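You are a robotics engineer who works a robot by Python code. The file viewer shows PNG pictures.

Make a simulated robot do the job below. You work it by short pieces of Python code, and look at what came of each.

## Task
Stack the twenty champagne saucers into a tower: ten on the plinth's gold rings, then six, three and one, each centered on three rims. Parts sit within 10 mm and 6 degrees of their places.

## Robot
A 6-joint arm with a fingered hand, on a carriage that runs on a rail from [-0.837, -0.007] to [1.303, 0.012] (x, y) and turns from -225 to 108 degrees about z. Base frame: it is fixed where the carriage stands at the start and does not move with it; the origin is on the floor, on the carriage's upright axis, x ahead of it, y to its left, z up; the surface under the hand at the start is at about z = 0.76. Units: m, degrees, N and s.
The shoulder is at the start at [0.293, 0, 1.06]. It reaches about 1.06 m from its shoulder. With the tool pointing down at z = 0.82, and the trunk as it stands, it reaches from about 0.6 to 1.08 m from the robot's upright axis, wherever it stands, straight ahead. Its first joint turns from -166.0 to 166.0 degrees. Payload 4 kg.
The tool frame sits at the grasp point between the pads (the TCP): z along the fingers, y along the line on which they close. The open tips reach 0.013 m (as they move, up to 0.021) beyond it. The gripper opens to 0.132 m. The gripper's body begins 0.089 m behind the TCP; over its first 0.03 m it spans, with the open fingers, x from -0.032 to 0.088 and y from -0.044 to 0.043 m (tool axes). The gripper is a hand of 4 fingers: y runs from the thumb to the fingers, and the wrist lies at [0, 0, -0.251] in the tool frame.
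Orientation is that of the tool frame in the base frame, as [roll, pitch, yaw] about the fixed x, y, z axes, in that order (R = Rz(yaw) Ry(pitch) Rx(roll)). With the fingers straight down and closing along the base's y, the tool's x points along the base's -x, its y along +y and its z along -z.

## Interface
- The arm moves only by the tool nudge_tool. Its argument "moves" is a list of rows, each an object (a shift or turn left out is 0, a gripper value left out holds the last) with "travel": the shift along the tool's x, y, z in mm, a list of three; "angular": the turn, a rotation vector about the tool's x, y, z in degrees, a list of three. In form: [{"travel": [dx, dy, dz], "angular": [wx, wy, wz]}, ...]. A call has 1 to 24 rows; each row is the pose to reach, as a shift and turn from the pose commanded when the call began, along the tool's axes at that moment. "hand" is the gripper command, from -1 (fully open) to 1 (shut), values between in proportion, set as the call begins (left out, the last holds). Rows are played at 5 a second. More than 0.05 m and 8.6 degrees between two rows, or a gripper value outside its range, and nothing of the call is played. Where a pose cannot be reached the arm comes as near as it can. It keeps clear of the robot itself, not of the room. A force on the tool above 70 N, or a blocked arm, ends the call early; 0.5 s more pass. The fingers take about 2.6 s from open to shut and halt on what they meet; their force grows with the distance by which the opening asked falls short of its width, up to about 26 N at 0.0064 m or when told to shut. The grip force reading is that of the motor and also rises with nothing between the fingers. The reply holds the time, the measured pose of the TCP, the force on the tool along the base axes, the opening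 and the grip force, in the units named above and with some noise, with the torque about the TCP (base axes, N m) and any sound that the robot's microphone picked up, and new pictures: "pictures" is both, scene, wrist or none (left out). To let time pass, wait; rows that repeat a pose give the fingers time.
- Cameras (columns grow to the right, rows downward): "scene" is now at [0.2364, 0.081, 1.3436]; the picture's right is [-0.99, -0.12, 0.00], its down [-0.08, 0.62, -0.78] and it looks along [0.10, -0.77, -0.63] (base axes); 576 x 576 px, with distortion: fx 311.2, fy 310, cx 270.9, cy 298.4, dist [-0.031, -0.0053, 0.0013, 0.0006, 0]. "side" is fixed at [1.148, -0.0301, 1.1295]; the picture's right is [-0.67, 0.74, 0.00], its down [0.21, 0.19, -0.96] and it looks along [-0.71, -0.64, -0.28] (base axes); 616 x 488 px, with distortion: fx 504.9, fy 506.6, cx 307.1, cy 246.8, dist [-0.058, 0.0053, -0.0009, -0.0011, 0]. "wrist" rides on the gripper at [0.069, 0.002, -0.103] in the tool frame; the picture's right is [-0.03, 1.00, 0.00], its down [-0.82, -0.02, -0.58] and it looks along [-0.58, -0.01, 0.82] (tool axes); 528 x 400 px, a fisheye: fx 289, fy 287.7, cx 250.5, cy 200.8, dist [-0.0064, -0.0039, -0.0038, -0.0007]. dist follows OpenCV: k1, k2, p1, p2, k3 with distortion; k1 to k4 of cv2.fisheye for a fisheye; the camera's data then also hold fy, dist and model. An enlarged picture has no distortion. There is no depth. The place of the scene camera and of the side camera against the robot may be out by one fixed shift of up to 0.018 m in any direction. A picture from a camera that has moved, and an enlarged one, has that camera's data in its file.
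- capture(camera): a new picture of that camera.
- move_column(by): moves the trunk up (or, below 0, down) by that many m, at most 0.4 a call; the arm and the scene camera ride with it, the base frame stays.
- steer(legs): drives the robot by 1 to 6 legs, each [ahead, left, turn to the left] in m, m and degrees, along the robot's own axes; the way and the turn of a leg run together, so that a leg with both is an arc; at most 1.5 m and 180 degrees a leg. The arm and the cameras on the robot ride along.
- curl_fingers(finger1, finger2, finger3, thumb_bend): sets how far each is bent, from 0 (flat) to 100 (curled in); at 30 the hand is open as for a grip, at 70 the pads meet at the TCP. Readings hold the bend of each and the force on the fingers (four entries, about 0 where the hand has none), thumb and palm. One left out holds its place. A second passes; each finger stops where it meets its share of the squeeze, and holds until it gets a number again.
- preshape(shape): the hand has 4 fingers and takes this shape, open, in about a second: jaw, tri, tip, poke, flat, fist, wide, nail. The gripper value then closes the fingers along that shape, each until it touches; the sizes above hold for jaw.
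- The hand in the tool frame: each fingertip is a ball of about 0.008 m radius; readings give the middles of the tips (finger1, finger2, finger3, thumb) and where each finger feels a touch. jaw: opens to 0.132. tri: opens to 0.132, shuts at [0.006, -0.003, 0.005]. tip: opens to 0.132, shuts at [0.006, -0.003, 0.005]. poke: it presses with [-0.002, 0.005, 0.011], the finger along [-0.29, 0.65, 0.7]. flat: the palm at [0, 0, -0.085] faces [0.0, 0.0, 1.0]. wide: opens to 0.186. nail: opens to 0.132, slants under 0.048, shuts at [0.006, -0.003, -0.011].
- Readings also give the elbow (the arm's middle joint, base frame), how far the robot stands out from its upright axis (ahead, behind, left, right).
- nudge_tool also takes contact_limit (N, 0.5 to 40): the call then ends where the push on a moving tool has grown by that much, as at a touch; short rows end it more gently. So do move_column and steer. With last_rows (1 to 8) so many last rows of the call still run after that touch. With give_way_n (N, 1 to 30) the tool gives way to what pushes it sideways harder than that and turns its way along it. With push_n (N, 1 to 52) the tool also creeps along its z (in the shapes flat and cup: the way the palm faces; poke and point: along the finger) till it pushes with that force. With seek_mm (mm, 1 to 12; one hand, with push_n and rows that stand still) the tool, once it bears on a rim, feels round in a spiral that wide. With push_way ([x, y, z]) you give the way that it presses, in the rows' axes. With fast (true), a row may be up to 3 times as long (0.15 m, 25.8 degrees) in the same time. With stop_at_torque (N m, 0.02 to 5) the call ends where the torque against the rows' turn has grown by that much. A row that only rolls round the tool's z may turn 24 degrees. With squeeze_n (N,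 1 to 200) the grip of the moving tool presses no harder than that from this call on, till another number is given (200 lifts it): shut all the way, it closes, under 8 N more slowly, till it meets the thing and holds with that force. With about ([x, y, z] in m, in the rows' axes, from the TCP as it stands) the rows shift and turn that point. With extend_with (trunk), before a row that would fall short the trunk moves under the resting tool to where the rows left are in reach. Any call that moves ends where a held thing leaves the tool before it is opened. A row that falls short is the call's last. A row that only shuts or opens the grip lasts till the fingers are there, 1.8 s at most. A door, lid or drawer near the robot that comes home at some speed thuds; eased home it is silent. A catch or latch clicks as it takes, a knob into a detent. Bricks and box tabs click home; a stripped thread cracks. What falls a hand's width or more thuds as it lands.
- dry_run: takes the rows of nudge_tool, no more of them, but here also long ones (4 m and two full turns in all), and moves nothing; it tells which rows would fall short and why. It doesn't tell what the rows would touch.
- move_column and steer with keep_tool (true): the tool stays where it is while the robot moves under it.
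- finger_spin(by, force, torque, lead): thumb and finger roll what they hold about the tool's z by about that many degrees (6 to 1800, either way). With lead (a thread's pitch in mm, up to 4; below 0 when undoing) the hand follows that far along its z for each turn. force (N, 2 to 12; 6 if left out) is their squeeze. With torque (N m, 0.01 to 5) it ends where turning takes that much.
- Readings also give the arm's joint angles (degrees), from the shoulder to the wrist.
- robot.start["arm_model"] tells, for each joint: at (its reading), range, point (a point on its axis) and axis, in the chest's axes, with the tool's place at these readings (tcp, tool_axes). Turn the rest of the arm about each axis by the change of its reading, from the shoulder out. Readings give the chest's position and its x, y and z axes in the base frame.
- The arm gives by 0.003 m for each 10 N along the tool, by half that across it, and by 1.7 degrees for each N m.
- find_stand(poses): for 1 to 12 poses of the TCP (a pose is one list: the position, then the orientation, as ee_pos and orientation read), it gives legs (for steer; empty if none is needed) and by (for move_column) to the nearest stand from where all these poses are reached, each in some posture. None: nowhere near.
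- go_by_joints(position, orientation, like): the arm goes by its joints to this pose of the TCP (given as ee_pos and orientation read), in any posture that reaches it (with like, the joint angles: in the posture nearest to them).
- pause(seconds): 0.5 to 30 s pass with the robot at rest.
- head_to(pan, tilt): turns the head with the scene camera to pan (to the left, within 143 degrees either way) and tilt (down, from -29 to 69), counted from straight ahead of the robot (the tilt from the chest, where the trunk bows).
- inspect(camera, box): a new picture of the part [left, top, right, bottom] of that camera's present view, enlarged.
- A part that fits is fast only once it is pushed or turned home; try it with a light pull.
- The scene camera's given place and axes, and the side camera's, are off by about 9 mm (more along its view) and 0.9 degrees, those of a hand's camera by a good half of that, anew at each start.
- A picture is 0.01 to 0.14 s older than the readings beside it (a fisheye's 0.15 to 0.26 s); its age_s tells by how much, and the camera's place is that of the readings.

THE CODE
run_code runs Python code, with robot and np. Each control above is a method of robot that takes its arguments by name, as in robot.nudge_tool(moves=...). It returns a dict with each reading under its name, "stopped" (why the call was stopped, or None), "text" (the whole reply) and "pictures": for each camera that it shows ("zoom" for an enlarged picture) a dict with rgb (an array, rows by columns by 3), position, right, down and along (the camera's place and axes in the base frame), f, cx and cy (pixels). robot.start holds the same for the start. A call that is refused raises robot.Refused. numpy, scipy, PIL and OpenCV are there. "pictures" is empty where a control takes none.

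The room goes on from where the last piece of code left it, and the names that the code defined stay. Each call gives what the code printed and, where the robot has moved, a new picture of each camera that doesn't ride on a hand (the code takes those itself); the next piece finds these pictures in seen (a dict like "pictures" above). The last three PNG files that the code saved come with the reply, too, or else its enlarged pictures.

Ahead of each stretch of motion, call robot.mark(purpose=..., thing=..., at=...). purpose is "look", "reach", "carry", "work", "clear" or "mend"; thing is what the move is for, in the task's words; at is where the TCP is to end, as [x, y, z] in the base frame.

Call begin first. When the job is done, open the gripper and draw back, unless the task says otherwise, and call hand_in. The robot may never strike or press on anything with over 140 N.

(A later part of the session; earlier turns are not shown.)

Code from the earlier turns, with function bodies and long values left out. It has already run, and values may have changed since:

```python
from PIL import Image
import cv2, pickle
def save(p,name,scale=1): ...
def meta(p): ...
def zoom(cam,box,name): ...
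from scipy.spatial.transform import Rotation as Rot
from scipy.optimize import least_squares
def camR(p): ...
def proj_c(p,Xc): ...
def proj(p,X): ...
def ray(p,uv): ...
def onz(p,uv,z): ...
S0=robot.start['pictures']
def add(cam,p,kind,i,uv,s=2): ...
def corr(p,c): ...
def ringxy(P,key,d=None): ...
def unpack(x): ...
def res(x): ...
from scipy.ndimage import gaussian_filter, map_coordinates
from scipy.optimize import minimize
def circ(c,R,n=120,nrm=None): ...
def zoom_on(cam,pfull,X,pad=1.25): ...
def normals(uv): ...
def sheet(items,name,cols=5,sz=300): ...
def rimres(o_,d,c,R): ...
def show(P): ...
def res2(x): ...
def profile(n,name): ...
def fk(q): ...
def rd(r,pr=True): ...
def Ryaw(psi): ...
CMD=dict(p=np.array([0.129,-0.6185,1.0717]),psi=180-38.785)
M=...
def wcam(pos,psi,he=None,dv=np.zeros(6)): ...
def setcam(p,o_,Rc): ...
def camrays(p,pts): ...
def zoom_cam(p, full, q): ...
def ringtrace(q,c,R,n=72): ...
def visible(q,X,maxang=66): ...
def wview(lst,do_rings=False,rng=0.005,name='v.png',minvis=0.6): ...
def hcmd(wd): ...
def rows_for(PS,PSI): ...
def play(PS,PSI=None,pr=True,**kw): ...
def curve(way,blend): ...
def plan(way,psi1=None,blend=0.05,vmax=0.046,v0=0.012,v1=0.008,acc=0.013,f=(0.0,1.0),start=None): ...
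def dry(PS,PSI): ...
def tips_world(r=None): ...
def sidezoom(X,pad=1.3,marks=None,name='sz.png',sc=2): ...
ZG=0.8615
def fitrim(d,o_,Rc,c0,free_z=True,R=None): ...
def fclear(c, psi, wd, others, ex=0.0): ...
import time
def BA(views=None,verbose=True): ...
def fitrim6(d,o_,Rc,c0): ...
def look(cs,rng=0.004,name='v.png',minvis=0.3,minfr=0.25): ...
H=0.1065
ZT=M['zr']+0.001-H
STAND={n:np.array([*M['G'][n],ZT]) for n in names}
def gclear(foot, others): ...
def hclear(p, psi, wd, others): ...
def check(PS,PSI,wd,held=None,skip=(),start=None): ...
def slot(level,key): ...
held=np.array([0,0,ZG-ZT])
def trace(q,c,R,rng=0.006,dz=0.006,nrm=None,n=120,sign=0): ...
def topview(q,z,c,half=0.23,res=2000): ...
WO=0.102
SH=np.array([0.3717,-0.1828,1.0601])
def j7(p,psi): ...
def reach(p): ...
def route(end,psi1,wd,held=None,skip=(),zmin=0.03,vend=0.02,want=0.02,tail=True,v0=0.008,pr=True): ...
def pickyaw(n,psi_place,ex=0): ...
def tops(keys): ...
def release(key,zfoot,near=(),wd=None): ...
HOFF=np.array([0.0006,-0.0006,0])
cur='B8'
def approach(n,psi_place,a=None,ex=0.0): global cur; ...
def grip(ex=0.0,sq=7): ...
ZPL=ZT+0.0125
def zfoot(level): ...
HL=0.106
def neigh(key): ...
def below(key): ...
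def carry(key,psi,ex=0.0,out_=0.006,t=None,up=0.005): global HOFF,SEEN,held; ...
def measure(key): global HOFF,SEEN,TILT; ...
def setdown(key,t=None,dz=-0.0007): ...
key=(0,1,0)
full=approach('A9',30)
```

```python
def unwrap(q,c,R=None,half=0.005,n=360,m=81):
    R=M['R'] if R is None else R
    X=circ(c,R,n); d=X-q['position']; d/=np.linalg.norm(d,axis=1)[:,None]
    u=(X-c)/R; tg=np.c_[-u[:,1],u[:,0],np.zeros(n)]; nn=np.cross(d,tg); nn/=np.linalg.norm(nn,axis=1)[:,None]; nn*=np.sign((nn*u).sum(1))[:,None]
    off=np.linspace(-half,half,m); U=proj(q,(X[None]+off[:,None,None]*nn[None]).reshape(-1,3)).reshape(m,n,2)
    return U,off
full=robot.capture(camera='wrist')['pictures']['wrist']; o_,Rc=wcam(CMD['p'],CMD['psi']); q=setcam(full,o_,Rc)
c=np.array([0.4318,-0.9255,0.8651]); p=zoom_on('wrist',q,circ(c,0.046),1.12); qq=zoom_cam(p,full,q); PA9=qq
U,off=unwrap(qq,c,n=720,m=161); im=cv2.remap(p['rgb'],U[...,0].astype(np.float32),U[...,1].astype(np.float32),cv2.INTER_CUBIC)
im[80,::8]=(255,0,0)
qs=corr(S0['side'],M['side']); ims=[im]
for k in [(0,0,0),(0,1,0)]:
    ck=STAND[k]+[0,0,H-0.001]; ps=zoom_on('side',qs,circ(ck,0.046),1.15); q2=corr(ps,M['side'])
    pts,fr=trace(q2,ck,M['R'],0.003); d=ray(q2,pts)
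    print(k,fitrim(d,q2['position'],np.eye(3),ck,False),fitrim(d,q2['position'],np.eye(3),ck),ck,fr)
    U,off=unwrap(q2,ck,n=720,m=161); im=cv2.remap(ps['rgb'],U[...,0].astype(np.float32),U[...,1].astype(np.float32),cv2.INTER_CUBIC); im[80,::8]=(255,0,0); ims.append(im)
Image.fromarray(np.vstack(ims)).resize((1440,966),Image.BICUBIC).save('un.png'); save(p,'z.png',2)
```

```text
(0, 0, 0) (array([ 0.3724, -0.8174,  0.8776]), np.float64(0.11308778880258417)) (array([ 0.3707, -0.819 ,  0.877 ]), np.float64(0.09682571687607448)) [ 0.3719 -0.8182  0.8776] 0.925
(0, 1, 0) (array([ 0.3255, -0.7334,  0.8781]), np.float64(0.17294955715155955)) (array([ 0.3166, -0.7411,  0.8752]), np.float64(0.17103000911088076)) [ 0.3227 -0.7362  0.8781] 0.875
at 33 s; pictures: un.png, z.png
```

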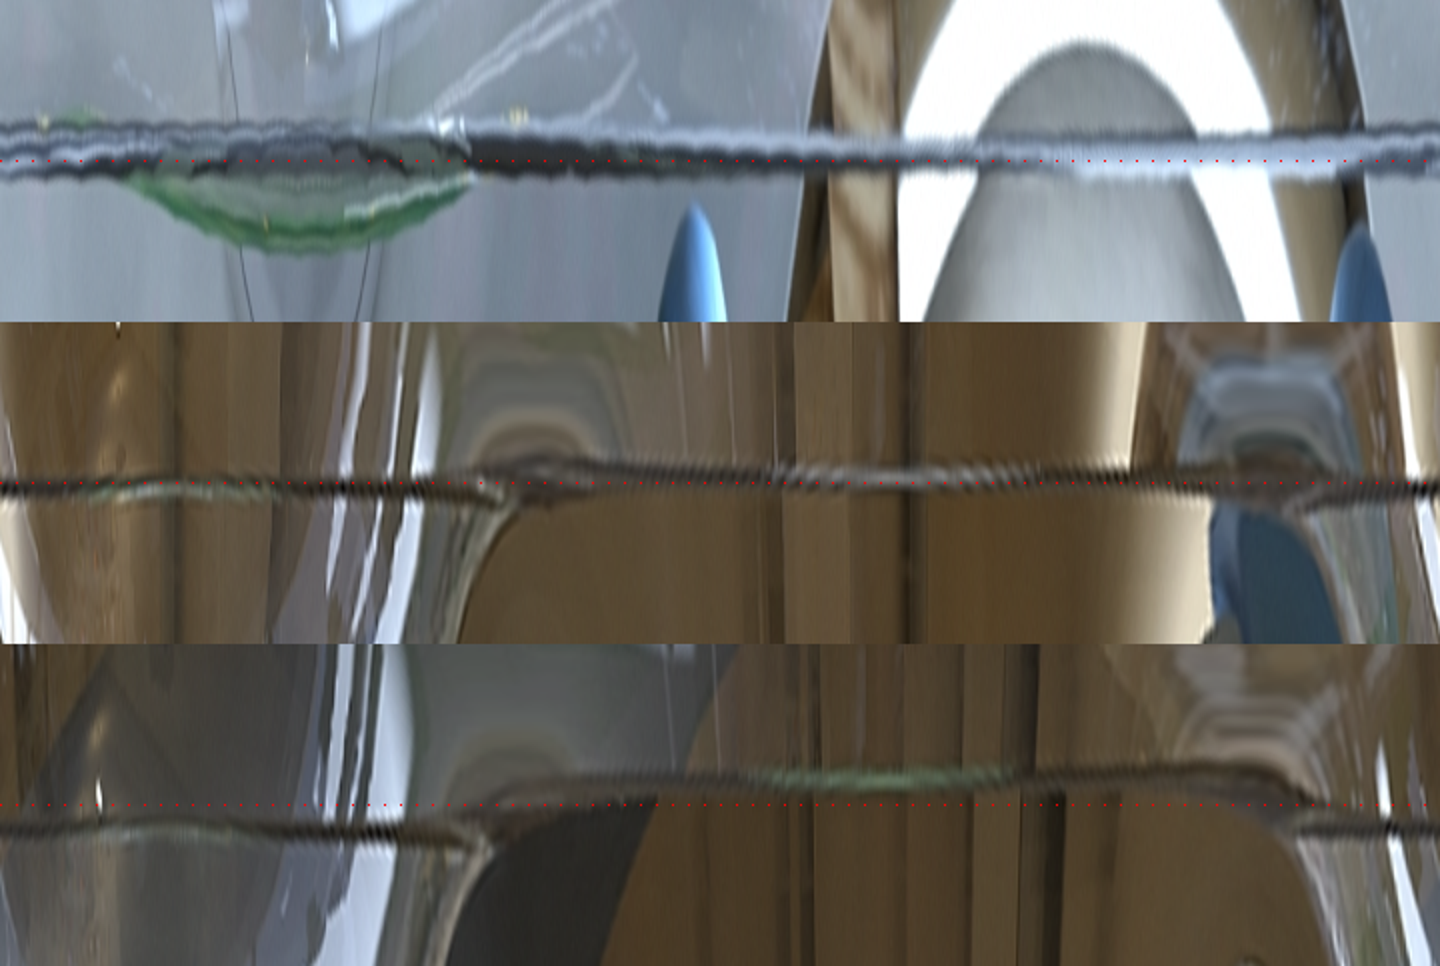

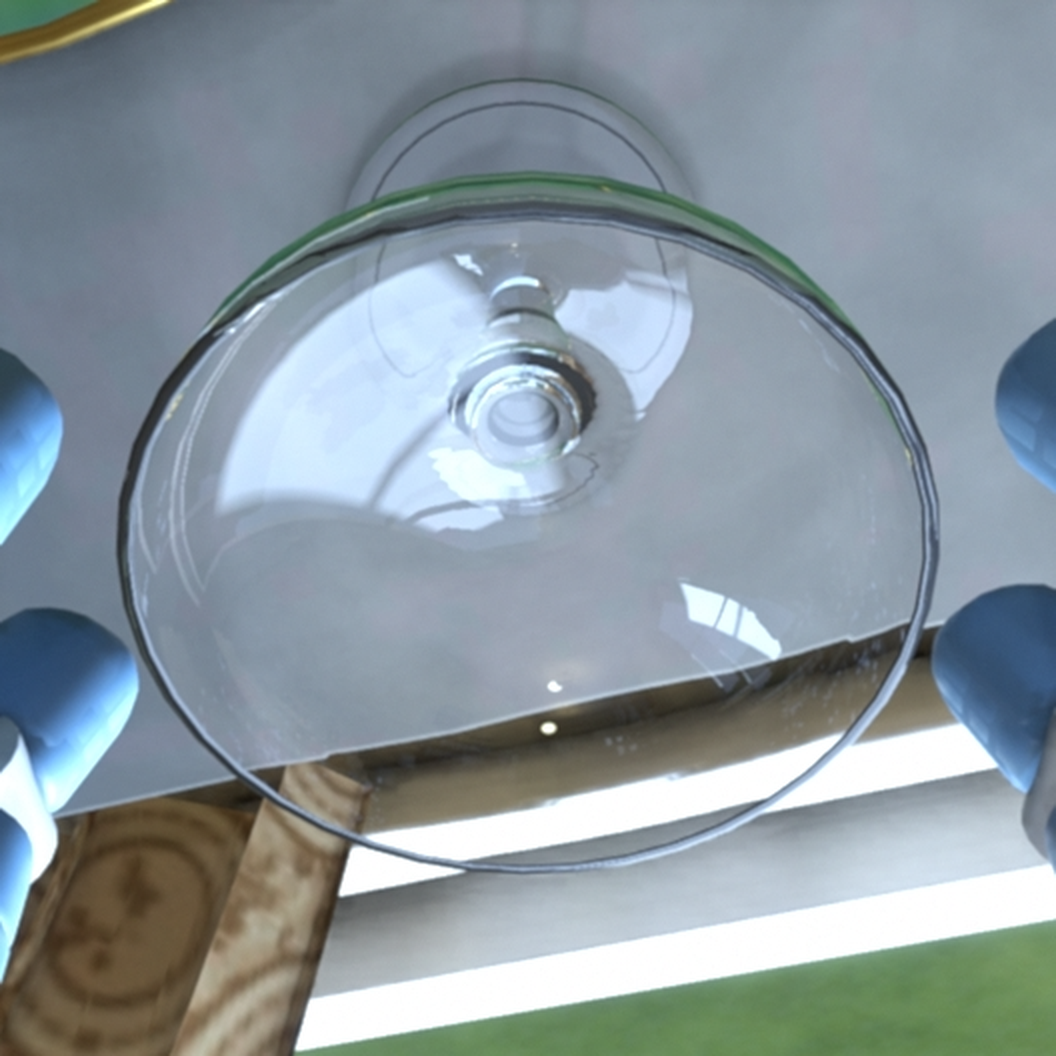

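```python
def band(q,c0,rng=0.004,drng=0.005,tilt=False,fixz=False,n=144,dl=0.00085):
    c0=np.array(c0,float); L=np.log(q['rgb'].astype(float)+15); Rq=camR(q); o_=q['position']
    pxm=q['f']/((c0-o_)@Rq[2]); v=(c0-o_)/np.linalg.norm(c0-o_); e1=np.cross(v,[0,0,1.]); e1/=np.linalg.norm(e1); e2=np.cross(v,e1)
    def grads(sig): return [np.stack([gaussian_filter(L[...,k],sig,order=o)*sig for k in range(3)],0) for o in [(0,1),(1,0)]]
    th=np.linspace(0,2*np.pi,n,endpoint=False); u=np.c_[np.cos(th),np.sin(th),np.zeros(n)]
    nn=normals(proj(q,c0+M['R']*u))
    def pj(X):
        Xc=(X-o_)@Rq.T; return q['f']*Xc[...,0]/Xc[...,2]+q['cx'],q['f']*Xc[...,1]/Xc[...,2]+q['cy']
    def edge(G,X):
        a,b=pj(X); s_=0
        for k in range(3): s_=s_+(map_coordinates(G[0][k],[b,a],order=1,cval=0)*nn[:,0]+map_coordinates(G[1][k],[b,a],order=1,cval=0)*nn[:,1])**2
        return np.sqrt(s_/3)
    def phi(x): return x/(x+0.05)
    def cen(x):
        c=c0+x[...,0:1]*e1+x[...,1:2]*e2
        if fixz: return c+v*((c0[2]-c[...,2:3])/v[2])
        return c+x[...,2:3]*v
    def both(G,x):
        c=cen(x)[...,None,:]; uu=u
        if x.shape[-1]==5: uu=Rot.from_rotvec([x[3]*20,x[4]*20,0]).apply(u)
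        return phi(edge(G,c+(M['R']-dl)*uu)),phi(edge(G,c+(M['R']+dl)*uu))
    def score(G,x):
        a,b=both(G,x); return np.sqrt(a*b).mean(-1)
    G1=grads(max(0.8,0.00035*pxm)); G0=grads(max(0.7,0.00018*pxm))
    ax=np.arange(-rng,rng+1e-9,0.0005); az=[0.] if fixz else np.arange(-drng,drng+1e-9,0.00125)
    X=np.stack(np.meshgrid(ax,ax,az,indexing='ij'),-1).reshape(-1,3); s_=score(G1,X); best=None
    for j in np.argsort(-s_)[:4]:
        x=X[j]
        o=minimize(lambda x:-score(G0,x),x,method='Nelder-Mead',options=dict(initial_simplex=x+np.r_[np.zeros((1,3)),np.diag([3e-4,3e-4,8e-4])],xatol=2e-5,fatol=1e-4,maxfev=150))
        if best is None or o.fun<best.fun: best=o
    x=best.x; nrm=np.array([0,0,1.])
    if tilt:
        x=np.r_[x,0,0]
        x=minimize(lambda x:-score(G0,x),x,method='Nelder-Mead',options=dict(initial_simplex=x+np.r_[np.zeros((1,5)),np.diag([2e-4,2e-4,4e-4,5e-4,5e-4])],xatol=2e-5,fatol=1e-4,maxfev=400)).x
        nrm=Rot.from_rotvec([x[3]*20,x[4]*20,0]).apply(nrm)
    a,b=both(G0,x); good=(np.minimum(a,b)>0.25)
    return cen(x),nrm,good.mean(),np.c_[pj(cen(x)+M['R']*(u if not tilt else Rot.from_rotvec([x[3]*20,x[4]*20,0]).apply(u)))][good]
def wlook(cs,rng=0.004,name='v.png',minvis=0.3,tilt=()):
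    full=robot.capture(camera='wrist')['pictures']['wrist']; o_,Rc=wcam(CMD['p'],CMD['psi']); q=setcam(full,o_,Rc); out={}; items=[]
    for n,c in cs.items():
        c=np.array(c,float); X=circ(c,0.046); vis=visible(q,X)
        if vis.mean()<minvis: continue
        p=zoom_on('wrist',q,X[vis],1.12)
        if p is None: continue
        cc,nrm,fr,pts=band(zoom_cam(p,full,q),c,rng,tilt=n in tilt); items.append((p,pts[::2],f'{n} {fr:.2f}')); out[n]=(cc,nrm,fr)
    if name and items: sheet(items,name,min(4,len(items)),380)
    return out,full
def slook(cs,name='s.png',fixz=True,rng=0.004):
    qs=corr(S0['side'],M['side']); out={}; items=[]
    for n,c in cs.items():
        p=zoom_on('side',qs,circ(c,0.046),1.15); cc,nrm,fr,pts=band(corr(p,M['side']),c,rng,fixz=fixz); out[n]=(cc,nrm,fr); items.append((p,pts[::2],f'{n} {fr:.2f}'))
    if name: sheet(items,name,min(5,len(items)),300)
    return out
t0=time.time(); out,full=wlook(tops(['A9',(0,0,0)]),tilt=['A9']); print(out,time.time()-t0)
print(slook(tops([(0,0,0),(0,1,0),'A8','A6'])))
```

```text
{'A9': (array([ 0.4315, -0.9258,  0.8648]), array([ 0.0005, -0.0006,  1.    ]), np.float64(0.9791666666666666)), (0, 0, 0): (array([ 0.3708, -0.8198,  0.8768]), array([0., 0., 1.]), np.float64(0.6944444444444444))} 4.913675308227539
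{(0, 0, 0): (array([ 0.3726, -0.8175,  0.8776]), array([0., 0., 1.]), np.float64(0.9791666666666666)), (0, 1, 0): (array([ 0.3252, -0.7337,  0.8781]), array([0., 0., 1.]), np.float64(0.9444444444444444)), 'A8': (array([ 0.6046, -0.7406,  0.8656]), array([0., 0., 1.]), np.float64(0.9930555555555556)), 'A6': (array([ 0.7872, -0.8541,  0.8656]), array([0., 0., 1.]), np.float64(0.9791666666666666))}
at 33 s; pictures: v.png, s.png
```

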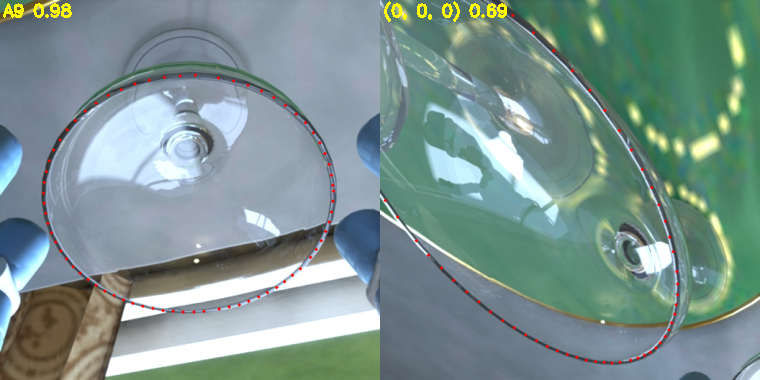

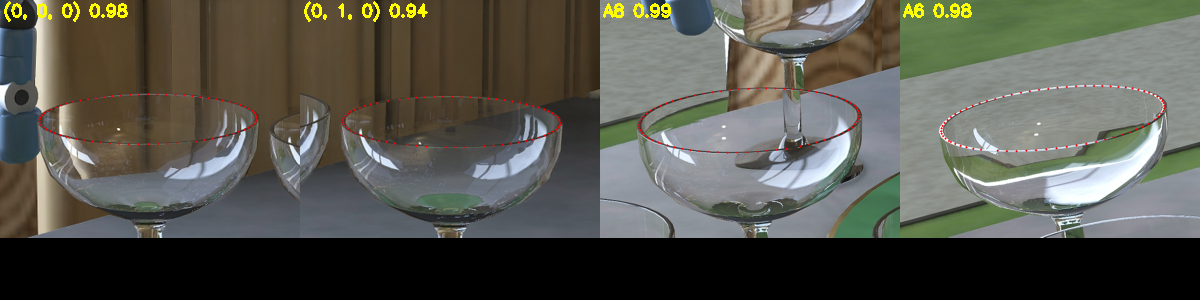

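```python
ZPL=ZT+0.012
for k in [(0,0,0),(0,1,0)]: STAND[k][2]=ZPL
STAND[(0,0,0)][:2]=[0.3715,-0.8186]; STAND['A9'][:2]=out['A9'][0][:2]
def approach(n,psi_place,a=None,ex=0.0):
    global cur
    cur=n; a=pickyaw(n,psi_place) if a is None else a
    end=np.array([*STAND[n][:2],ZG])-Ryaw(a)@np.array([ex,0,0])
    PS,PSI=route(end,a,WO,zmin=0.06,vend=0.035,want=0.025)
    robot.mark(purpose='reach',thing='champagne saucer',at=[float(v) for v in end])
    r=play(PS,PSI,hand=hcmd(WO))
    assert not r['stopped'] and max(r['finger forces'])<0.6 and np.abs(r['wrist_force']).max()<2.5,'contact'
    out,full=wlook(tops([n]),0.005,name='a.png'); c,_,fr=out[n]
    print(n,'seen',c,'shift',(c[:2]-STAND[n][:2])*1000,'fr',round(fr,2))
    assert fr>0.7 and np.linalg.norm(c[:2]-STAND[n][:2])<0.005 and abs(c[2]-0.8645)<0.003
    STAND[n][:2]=c[:2]; return full
def measure(key):
    global HOFF,SEEN,TILT
    nb=neigh(key); c0=CMD['p']+Ryaw(CMD['psi'])@HOFF+[0,0,0.004]
    out,full=wlook({'held':c0,**tops(nb)},0.003,minvis=0.25,tilt=['held'])
    c,n,fr=out['held']; h=Ryaw(CMD['psi']).T@(c-CMD['p']); TILT=n
    print('held in tool',h*1000,'normal',n,'fr',round(fr,2))
    assert fr>0.6
    HOFF=np.r_[h[:2],0]; SEEN={}
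    for k in nb:
        if k in out:
            ck,_,fr=out[k]; SEEN[k]=(ck,fr)
            print(k,'seen',ck,'shift',(ck[:2]-STAND[k][:2])*1000,'fr',round(fr,2),'gap now',round((np.linalg.norm(ck[:2]-c[:2])-0.09)*1000,1),'gap at slot',round((np.linalg.norm(ck[:2]-slot(key[0],key[1:]))-0.09)*1000,1))
    return full
def release(key,zf,near=(),wd=None):
    robot.mark(purpose='clear',thing='champagne saucer',at=[float(v) for v in CMD['p']+[0,0,0.06]])
    r=play([CMD['p']],hand=hcmd(wd or WO))
    STAND[key]=np.array([*(CMD['p']+Ryaw(CMD['psi'])@HOFF)[:2],zf])
    out,full=wlook(tops([key,*near]),0.003,name='r.png',tilt=[key])
    for k,(c,n,fr) in out.items():
        print(k,'seen',c,'shift',(c[:2]-STAND[k][:2])*1000,'fr',round(fr,2),n if k==key else '')
    c,n,fr=out[key]; assert fr>0.7 and np.linalg.norm(c[:2]-STAND[key][:2])<0.003 and n[2]>0.9995 and max(r['finger forces'])<0.6
    STAND[key][:2]=c[:2]; print('off slot',(STAND[key][:2]-slot(key[0],key[1:]))*1000)
    return full
def aim(key,gap=0.003):
    # the slot, shifted as little as needed to keep the gap to its neighbours
    t0_=slot(key[0],key[1:]); t=t0_.copy()
    for _ in range(30):
        for k in neigh(key):
            d=t-STAND[k][:2]; L=np.linalg.norm(d)
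            if L<0.09+gap: t+=d/L*(0.09+gap-L)
    print('aim shift',(t-t0_)*1000); return t
key=(0,1,1); t=aim(key); grip(); full=carry(key,30,t=t); save(full,'w.png',2)
```

```text
aim shift [0. 0.]
t 34.1 stop None pos [0.431, -0.9251, 0.8615] ori [179.8, 0.1, 76.0] F [0.4, 0.3, -0.7] w 0.0815 gf 0.0 ff [0.9, 0.2, 0.8, 0.0, 0.0, 0.0] q [46.7, 60.0, 0.0, 55.3, 0.1, 64.6, -71.5] chest [0.3717, -0.1828, 1.0601]
t 34.7 stop None pos [0.4307, -0.9251, 0.8615] ori [179.8, 0.0, 76.0] F [-0.4, 0.0, -0.5] w 0.0765 gf 6.7 ff [2.6, 2.8, 2.9, 0.0, 2.1, 0.1] q [46.7, 60.0, 0.0, 55.3, 0.1, 64.6, -71.6] chest [0.3717, -0.1828, 1.0601]
[[0.018, 0.0469, 0.0056], [-0.018, 0.0449, 0.0058], [-0.0178, -0.0463, 0.0054], [0.0187, -0.0463, 0.0055]]
route 15 rows; apex 1.002 1.019 c0,c1 21.5 8.6 J7 -71 -25
t 38.1 stop None pos [0.4214, -0.7337, 0.878] ori [-179.9, -0.2, 29.9] F [-0.3, -0.2, -2.1] w 0.0746 gf 6.9 ff [5.9, 6.0, 6.5, 0.0, 4.8, 0.0] q [46.1, 34.8, 0.0, 103.7, 0.2, 41.6, -25.0] chest [0.3717, -0.1828, 1.0601]
held in tool [ 0.0079 -0.8199 -4.6323] normal [-0.0031 -0.002   1.    ] fr 0.84
(0, 0, 0) seen [ 0.3721 -0.8193  0.8781] shift [ 0.5511 -0.6508] fr 0.7 gap now 8.6 gap at slot 3.7
(0, 1, 0) seen [ 0.3224 -0.7374  0.8777] shift [-0.3094 -1.1104] fr 0.73 gap now 9.0 gap at slot 4.2
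at 38 s; pictures: scene, side, v.png, w.png
```

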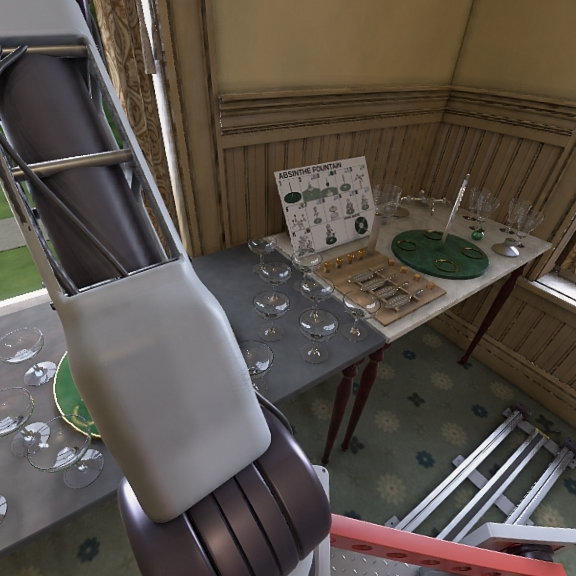

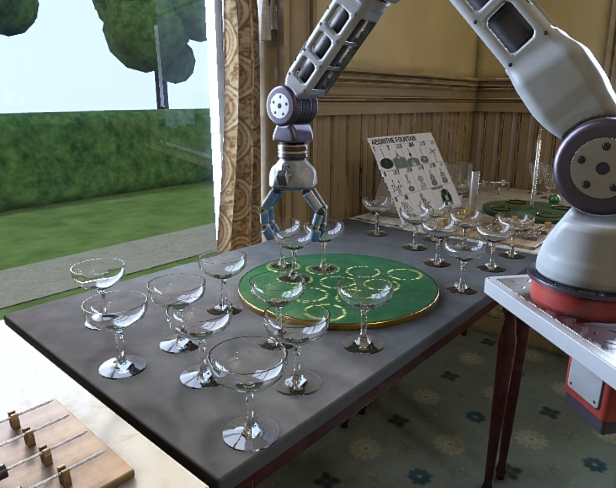

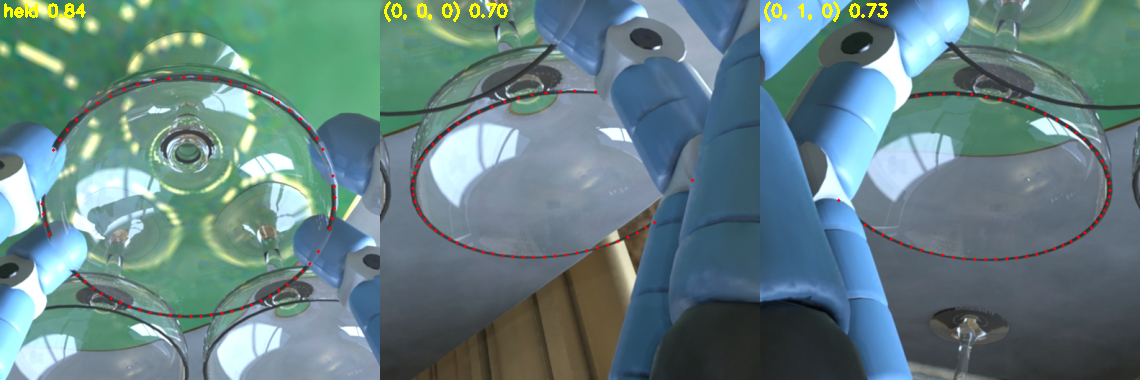

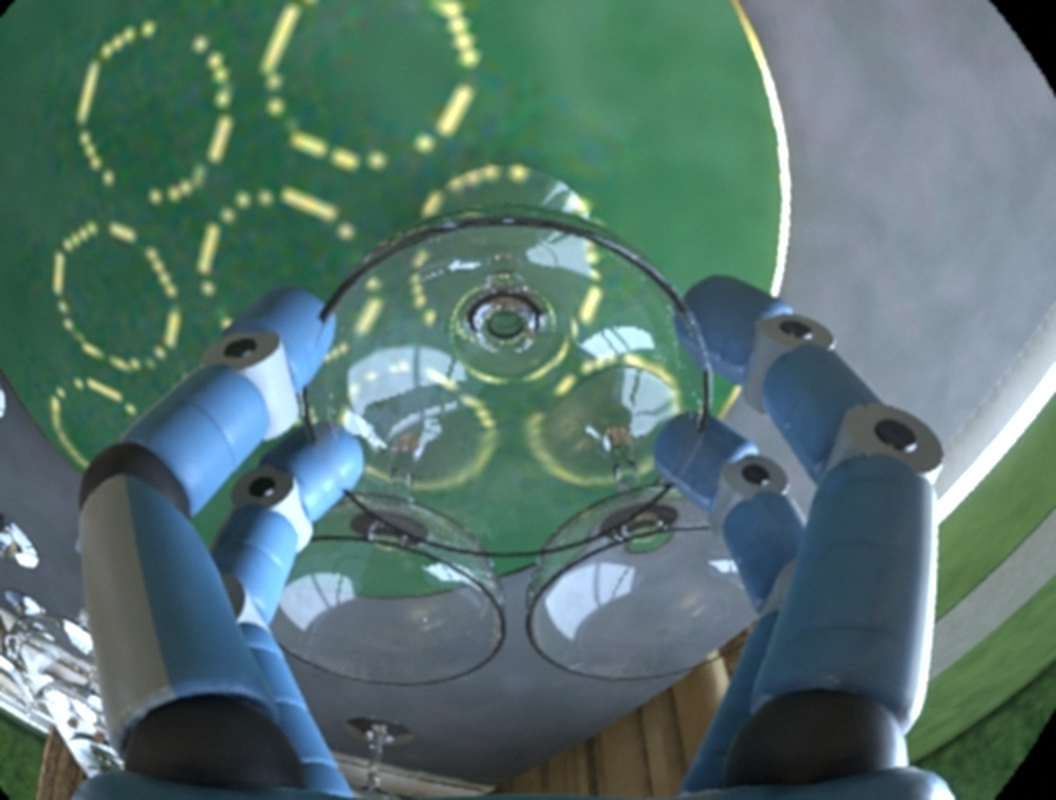

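```python
def setdown(key,t=None,dz=-0.0005):
    t=slot(key[0],key[1:]) if t is None else t
    p0=CMD['p'].copy(); end=np.array([*t,zfoot(key[0])+ZG-ZT+dz])-Ryaw(CMD['psi'])@HOFF
    PS=[np.r_[p0[:2]+(end[:2]-p0[:2])*a,p0[2]+(end[2]-p0[2])*b] for a,b in ((0.5,0.15),(0.9,0.4),(1,0.7),(1,0.92),(1,1))]
    r=play(PS); k=0
    while r['wrist_force'][2]<-0.7 and k<3:
        p=CMD['p']-[0,0,0.0008]; r=play([p,p]); k+=1
    assert not r['stopped'] and -0.7<=r['wrist_force'][2]<7,'not seated'
    return r
def finish(key,t):
    setdown(key,t); return release(key,zfoot(key[0]),neigh(key))
def fetch(n,key_,psi):
    global key,t
    key=key_; t=aim(key); approach(n,psi); grip(); full=carry(key,psi,t=t); save(full,'w.png',1.5)
finish(key,t); fetch('A6',(0,2,1),90)
```

```text
t 39.2 stop None pos [0.4173, -0.7376, 0.873] ori [-179.9, -0.2, 29.9] F [-0.3, -0.7, -2.7] w 0.0746 gf 7.1 ff [5.9, 6.1, 6.5, 0.0, 4.9, 0.0] q [46.7, 35.6, 0.0, 103.2, 0.3, 41.4, -25.6] chest [0.3717, -0.1828, 1.0601]
t 39.7 stop None pos [0.4175, -0.7375, 0.8725] ori [-179.9, -0.2, 29.9] F [0.1, 0.4, 1.3] w 0.0745 gf 7.2 ff [6.2, 6.0, 6.4, 0.0, 5.0, 0.0] q [46.7, 35.7, 0.0, 103.2, 0.2, 41.3, -25.6] chest [0.3717, -0.1827, 1.0602]
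t 41.3 stop None pos [0.4167, -0.7372, 0.8714] ori [-179.9, -0.2, 29.9] F [-0.1, 0.4, -0.3] w 0.1011 gf 0.0 ff [0.0, 0.0, 0.1, 0.0, 0.1, 0.1] q [46.7, 35.7, 0.0, 103.2, 0.2, 41.2, -25.6] chest [0.3717, -0.1828, 1.0601]
(0, 1, 1) seen [ 0.417  -0.7368  0.8777] shift [0.3168 0.0497] fr 0.99 [0.0011 0.0006 1.    ]
(0, 0, 0) seen [ 0.372  -0.8187  0.8783] shift [ 0.5207 -0.1318] fr 0.76 
(0, 1, 0) seen [ 0.3229 -0.7365  0.8782] shift [ 0.1909 -0.2266] fr 0.74 
off slot [0.3168 0.0497]
aim shift [0.4281 0.7393]
pick yaw (75.0, 60, np.float64(0.06743588715513471))
route 16 rows; apex 0.932 0.922 c0,c1 6.4 7.2 J7 -28 -23
t 44.8 stop None pos [0.7867, -0.8538, 0.8607] ori [180.0, 0.0, 59.9] F [-0.1, 0.3, 0.7] w 0.1012 gf 0.1 ff [0.0, 0.0, 0.0, 0.1, 0.1, 0.0] q [19.5, 71.0, 0.0, 32.1, 0.0, 76.9, -28.3] chest [0.3717, -0.1828, 1.0602]
A6 seen [ 0.786  -0.8562  0.8647] shift [-1.2751 -1.617 ] fr 0.94
t 45.9 stop None pos [0.7844, -0.8558, 0.862] ori [180.0, 0.0, 59.9] F [0.7, 0.3, -0.4] w 0.0827 gf 0.1 ff [0.1, 0.4, 0.5, 0.0, 0.0, 0.0] q [19.6, 71.4, 0.0, 31.4, 0.0, 77.2, -28.4] chest [0.3717, -0.1828, 1.0601]
t 46.5 stop None pos [0.7844, -0.8558, 0.8619] ori [180.0, 0.0, 59.9] F [0.7, 0.1, 0.8] w 0.0771 gf 6.9 ff [1.7, 1.8, 2.1, 0.0, 1.0, 0.0] q [19.6, 71.4, 0.0, 31.4, 0.0, 77.2, -28.4] chest [0.3717, -0.1828, 1.0601]
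[[0.0185, 0.0464, 0.0055], [-0.018, 0.0457, 0.0046], [-0.0182, -0.0461, 0.0048], [0.0176, -0.0466, 0.0047]]
route 20 rows; apex 0.982 1.019 c0,c1 75.7 8.3 J7 -90 -28
t 50.7 stop None pos [0.37, -0.649, 0.8791] ori [-180.0, 0.1, 89.7] F [0.8, 0.1, -2.1] w 0.075 gf 7.2 ff [5.7, 5.9, 6.2, 0.0, 5.1, 0.1] q [51.5, 26.5, 0.0, 119.9, 0.0, 33.5, -90.2] chest [0.3717, -0.1828, 1.0601]
held in tool [-0.2864 -0.7457 -4.1734] normal [-0.0012 -0.0072  1.    ] fr 0.92
(0, 1, 0) seen [ 0.3229 -0.7366  0.8749] shift [ 0.2253 -0.3446] fr 0.72 gap now 7.7 gap at slot 2.3
(0, 1, 1) seen [ 0.4181 -0.7356  0.8756] shift [1.1018 1.2798] fr 0.67 gap now 8.2 gap at slot 3.1
at 51 s; pictures: scene, side, a.png, v.png, w.png
```

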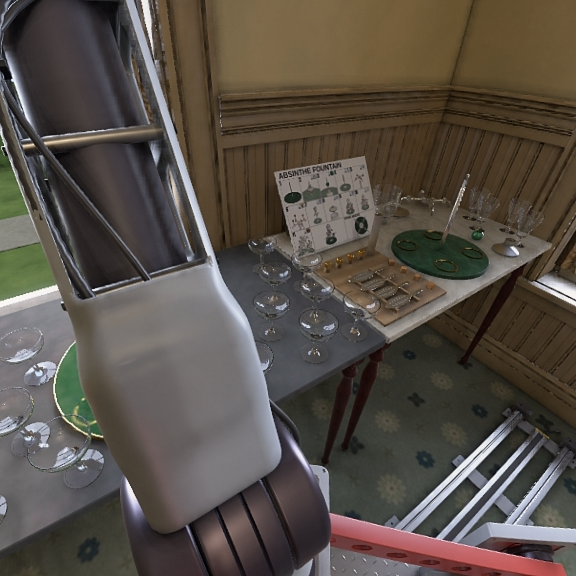

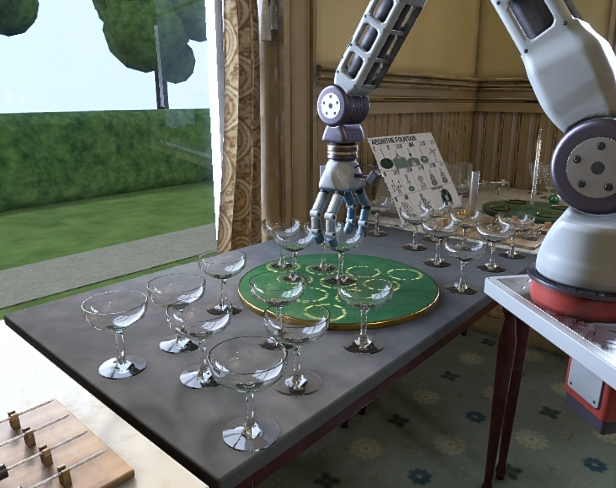

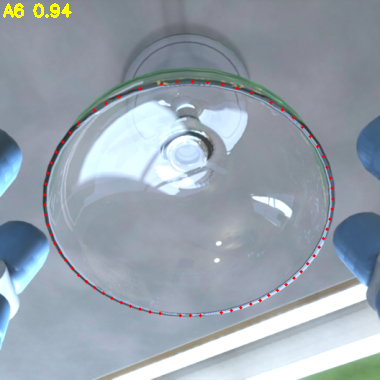

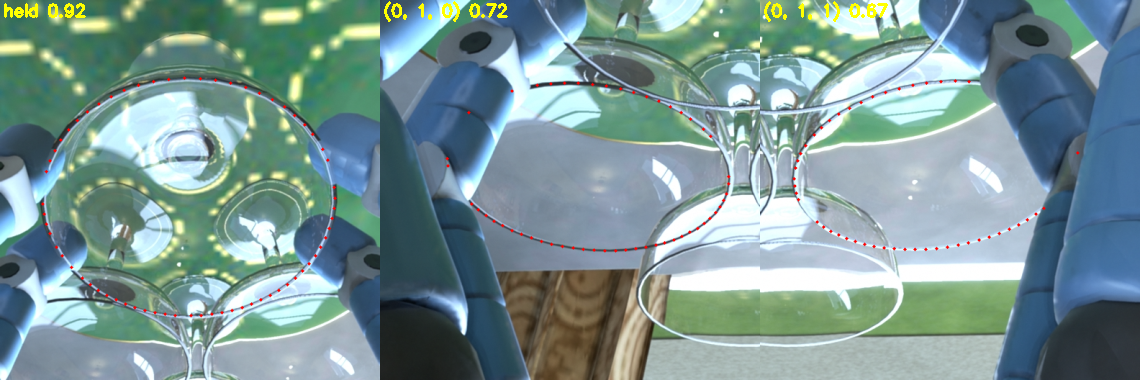

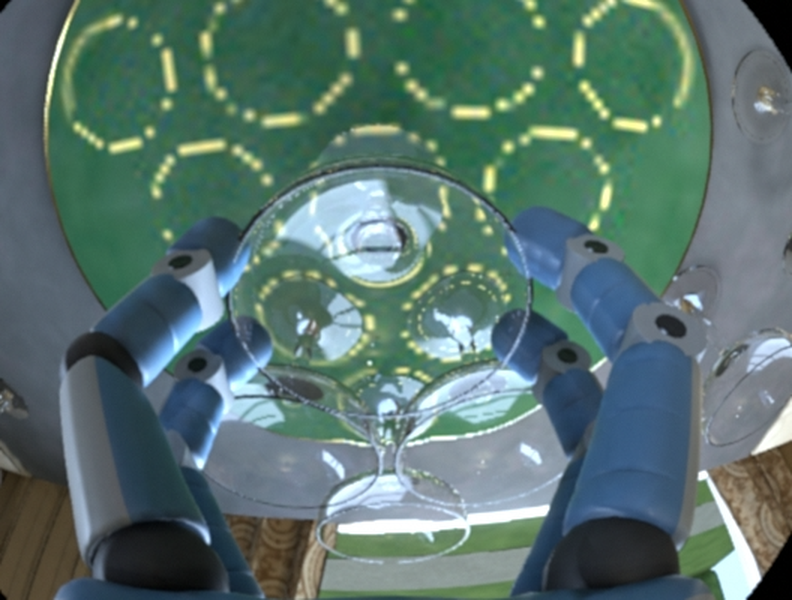

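```python
def finish(key,t):
    setdown(key,t,-0.001); return release(key,zfoot(key[0]),neigh(key))
finish(key,t); fetch('B10',(0,2,0),150)
```

```text
t 51.8 stop None pos [0.3684, -0.6547, 0.8736] ori [-180.0, 0.1, 89.7] F [0.1, -0.5, -0.2] w 0.0749 gf 7.3 ff [5.7, 6.0, 6.4, 0.0, 5.1, 0.0] q [51.5, 27.6, 0.0, 119.0, 0.0, 33.2, -90.2] chest [0.3717, -0.1828, 1.0602]
t 53.4 stop None pos [0.3702, -0.6548, 0.8726] ori [-180.0, 0.1, 89.7] F [-0.4, 0.2, -0.5] w 0.1012 gf 0.1 ff [0.0, 0.1, 0.0, 0.1, 0.1, 0.0] q [51.5, 27.7, 0.0, 119.1, 0.0, 33.1, -90.2] chest [0.3717, -0.1828, 1.0601]
(0, 2, 1) seen [ 0.3692 -0.6559  0.8776] shift [-0.0668 -0.1684] fr 0.97 [-0.0048 -0.0017  1.    ]
(0, 1, 0) seen [ 0.3234 -0.7371  0.8772] shift [ 0.6555 -0.8108] fr 0.76 
(0, 1, 1) seen [ 0.4184 -0.7376  0.8771] shift [ 1.4139 -0.8103] fr 0.74 
off slot [0.3613 0.5709]
aim shift [-0.6571  1.0911]
pick yaw (75.0, 120, np.float64(0.054301955656687745))
Traceback (most recent call last):
  File "code36", line 4, in <module>
    finish(key,t); fetch('B10',(0,2,0),150)
                   ~~~~~^^^^^^^^^^^^^^^^^^^
  File "code35", line 15, in fetch
    key=key_; t=aim(key); approach(n,psi); grip(); full=carry(key,psi,t=t); save(full,'w.png',1.5)
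                          ~~~~~~~~^^^^^^^
  File "code34", line 9, in approach
    PS,PSI=route(end,a,WO,zmin=0.06,vend=0.035,want=0.025)
           ~~~~~^^^^^^^^^^^^^^^^^^^^^^^^^^^^^^^^^^^^^^^^^^
  File "code28", line 36, in route
    raise RuntimeError('no route')
RuntimeError: no route
at 53 s; pictures: scene, side, r.png
```

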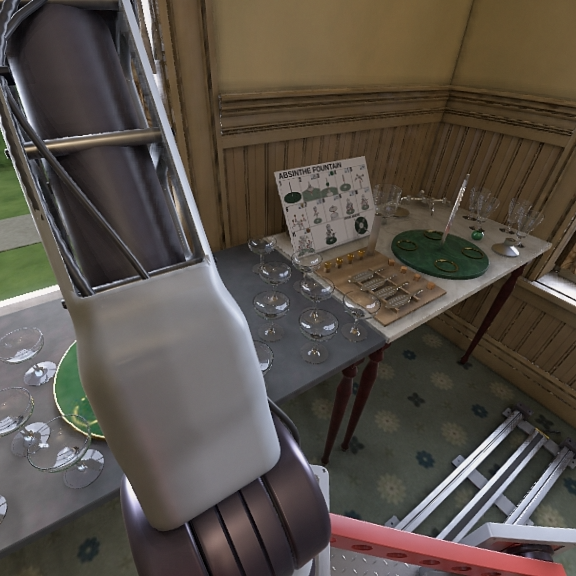

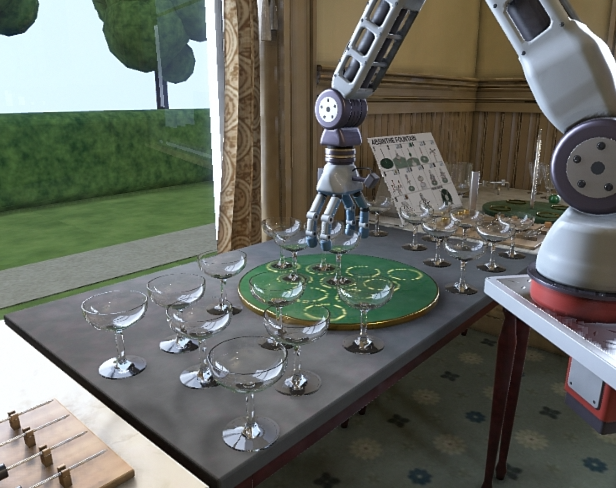

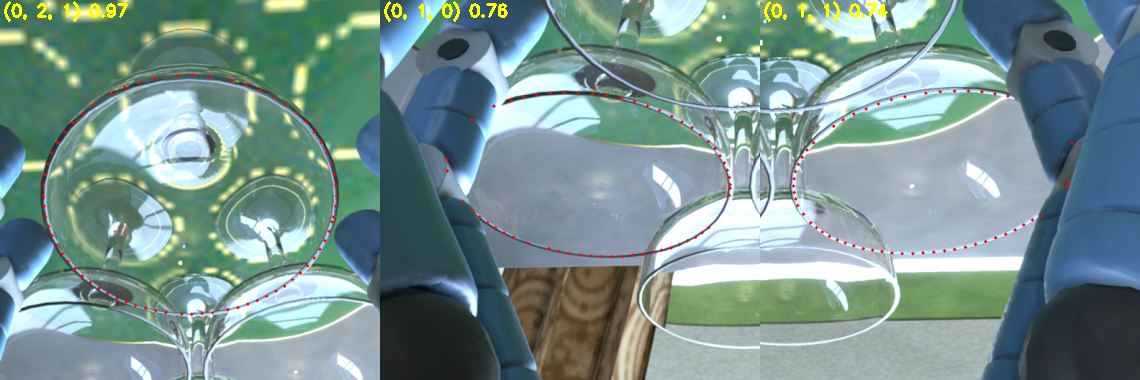

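```python
def tri(obs_):
    A=np.zeros((3,3)); b=np.zeros(3)
    for q,uv in obs_:
        d=ray(q,uv)[0]; Pm=np.eye(3)-np.outer(d,d); A+=Pm; b+=Pm@q['position']
    return np.linalg.solve(A,b)
qc=corr(S0['scene'],M['scene']); qs=corr(S0['side'],M['side'])
print('sign top left',tri([(qc,(443,181)),(qs,(367,138))]),'top right',tri([(qc,(577,192)),(qs,(431,132))]))
print('sign bottom left',onz(qc,(432,274),0.76),'bottom right',onz(qc,(559,282),0.76))
g=STAND['B10']; print(dry([[*g[:2],z] for z in (0.925,0.90,ZG)],[120]*3))
```

```text
sign top left [-0.1786 -0.9839  1.0249] top right [-0.6085 -0.9928  1.0232]
sign bottom left [[-0.1891 -0.8414  0.76  ]] bottom right [[-0.6163 -0.8575  0.76  ]]
every row is in reach
fingertips at the last pose, as now bent (base frame): [[-0.013, -0.805, 0.855], [0.004, -0.837, 0.855], [-0.096, -0.895, 0.855], [-0.115, -0.864, 0.855]]
at 53 s; pictures: scene, side
```

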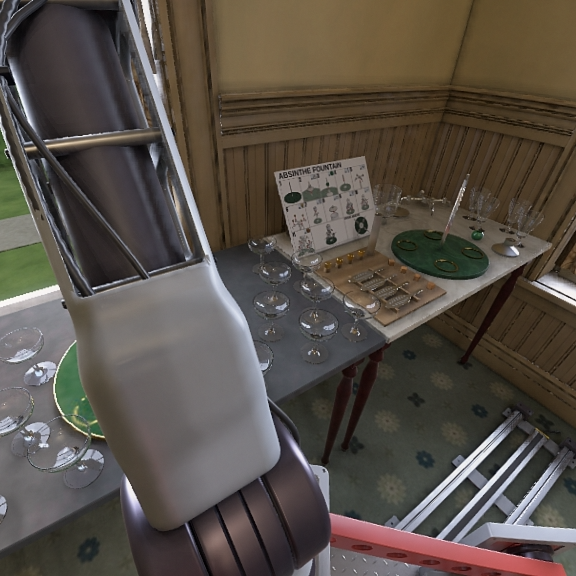

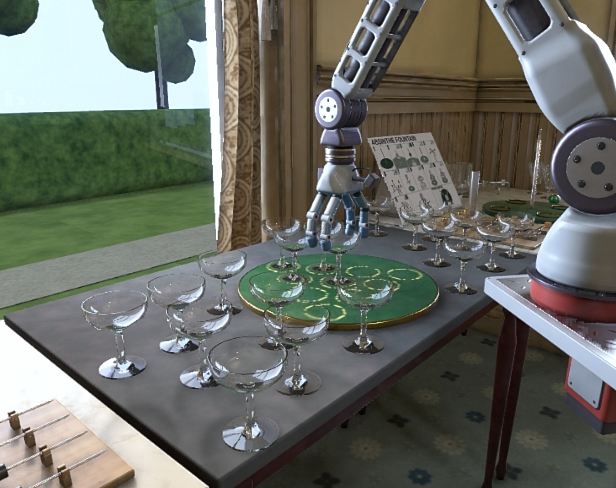

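```python
def route(end,psi1,wd,held=None,skip=(),zmin=0.03,vend=0.02,want=0.02,tail=True,v0=0.008,pr=True):
    p0=CMD['p']; end=np.array(end,float); others=[v for n,v in STAND.items() if n not in skip]
    def cl(p,a): return min(hclear(p,a,wd,others),gclear(p+Ryaw(a)@held,others) if held is not None else 1)
    c0,c1=cl(p0,CMD['psi']),cl(end,psi1); lim=0.8006 if held is None else 0.796
    def inw(p):
        p=np.array(p,float)
        while reach(p)>lim: p[:2]+=(SH[:2]-p[:2])/np.linalg.norm(SH[:2]-p[:2])*0.001
        return p
    cands=[(za,zb) for za in p0[2]+np.arange(zmin,0.5,0.02) for zb in end[2]+np.arange(zmin,0.5,0.02)]
    cands.sort(key=lambda c:c[0]+c[1]+np.hypot(np.linalg.norm(end[:2]-p0[:2]),c[0]-c[1])+0.15*abs(c[0]-c[1]))
    for za,zb in cands[:400]:
        for bl,f in ((0.07,(0.12,0.88)),(0.04,(0.2,0.8))):
            way=[inw([*p0[:2],za]),inw([*end[:2],zb]),end+[0,0,0.001 if tail else 0]]
            PS,PSI=plan(way,psi1,blend=[min(bl,za-p0[2]-0.012),min(bl,zb-end[2]-vend)],v0=v0,v1=0.004,acc=0.011,f=f)
            if tail: PS=np.vstack([PS,end]); PSI=np.r_[PSI,psi1]
            if len(PS)>24: continue
            Pp=np.vstack([p0,PS]); A=np.r_[CMD['psi'],PSI]; ok=True
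            if max(reach(p) for p in PS)>0.801 or min(reach(p) for p in PS)<0.314: continue
            for i in range(len(PS)):
                for t_ in (0.5,1.0):
                    p=Pp[i]*(1-t_)+Pp[i+1]*t_; a=A[i]*(1-t_)+A[i+1]*t_
                    l0,l1=np.linalg.norm(p[:2]-p0[:2]),np.linalg.norm(p[:2]-end[:2])
                    req=min(want,c0*0.85+0.4*l0,c1*0.85+0.4*l1)
                    if cl(p,a)<req-1e-4: ok=False;break
                if not ok: break
            if ok:
                if pr: print('route',len(PS),'rows; apex',round(za,3),round(zb,3),'c0,c1',round(c0*1000,1),round(c1*1000,1),'J7',round(min(j7(p,a) for p,a in zip(PS,PSI))),round(max(j7(p,a) for p,a in zip(PS,PSI))))
                assert max(abs(j7(p,a)) for p,a in zip(PS,PSI))<169
                txt=dry(PS,PSI); assert txt.startswith('every row is in reach'),txt
                return PS,PSI
    raise RuntimeError('no route')
def aim2(key,gaps):
    t0_=slot(key[0],key[1:]); o=least_squares(lambda t:[(np.linalg.norm(t-STAND[k][:2])-0.09-g_)*1000 for k,g_ in gaps.items()],t0_,x_scale=0.001)
    print('aim shift',(o.x-t0_)*1000); return o.x
def fetch(n,key_,psi,t_=None):
    global key,t
    key=key_; t=aim(key) if t_ is None else t_; approach(n,psi); grip(); full=carry(key,psi,t=t); save(full,'w.png',1.5)
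STAND[(0,1,0)][:2]=[0.3228,-0.7365]; STAND[(0,1,1)][:2]=[0.4173,-0.7369]
fetch('B10',(0,2,0),150,aim2((0,2,0),{(0,1,0):0.0022,(0,2,1):0.0033}))
```

```text
aim shift [0.5612 0.5821]
pick yaw (75.0, 120, np.float64(0.054301955656687745))
route 18 rows; apex 0.933 0.922 c0,c1 6.3 7.2 J7 -153 -90
t 57.4 stop None pos [-0.055, -0.8506, 0.8616] ori [179.9, 0.1, 120.1] F [-0.5, 0.9, 0.0] w 0.1013 gf 0.1 ff [0.0, 0.0, 0.1, 0.0, 0.0, 0.0] q [83.9, 72.6, 0.0, 28.8, 0.1, 78.6, -152.8] chest [0.3717, -0.1828, 1.0601]
B10 seen [-0.0548 -0.85    0.865 ] shift [0.3562 0.6797] fr 0.96
t 59.5 stop None pos [-0.0542, -0.8494, 0.8606] ori [179.9, 0.1, 120.1] F [0.0, 0.0, 0.7] w 0.0743 gf 7.3 ff [5.3, 5.7, 5.8, 0.0, 5.1, 0.1] q [83.9, 72.2, 0.0, 29.7, 0.1, 78.1, -152.9] chest [0.3717, -0.1828, 1.0601]
[[0.018, 0.0446, 0.005], [-0.0185, 0.0447, 0.0061], [-0.0184, -0.0453, 0.005], [0.0199, -0.0462, 0.0055]]
route 15 rows; apex 0.902 0.919 c0,c1 61.1 7.5 J7 -163 -152
t 62.7 stop None pos [0.2715, -0.6529, 0.8789] ori [179.9, -0.2, 149.9] F [-0.3, -0.6, -0.7] w 0.0742 gf 6.8 ff [5.5, 5.9, 5.9, 0.0, 5.4, 0.0] q [63.2, 28.0, 0.0, 117.1, -0.3, 35.0, -161.6] chest [0.3717, -0.1828, 1.0601]
held in tool [-0.1969 -0.717  -4.641 ] normal [ 0.0016 -0.0032  1.    ] fr 0.83
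(0, 1, 0) seen [ 0.3235 -0.7359  0.8756] shift [0.6932 0.5599] fr 0.79 gap now 6.7 gap at slot 1.9
(0, 2, 1) seen [ 0.3689 -0.6559  0.8756] shift [-0.3605  0.007 ] fr 0.76 gap now 7.8 gap at slot 3.5
at 63 s; pictures: scene, side, a.png, v.png, w.png
```

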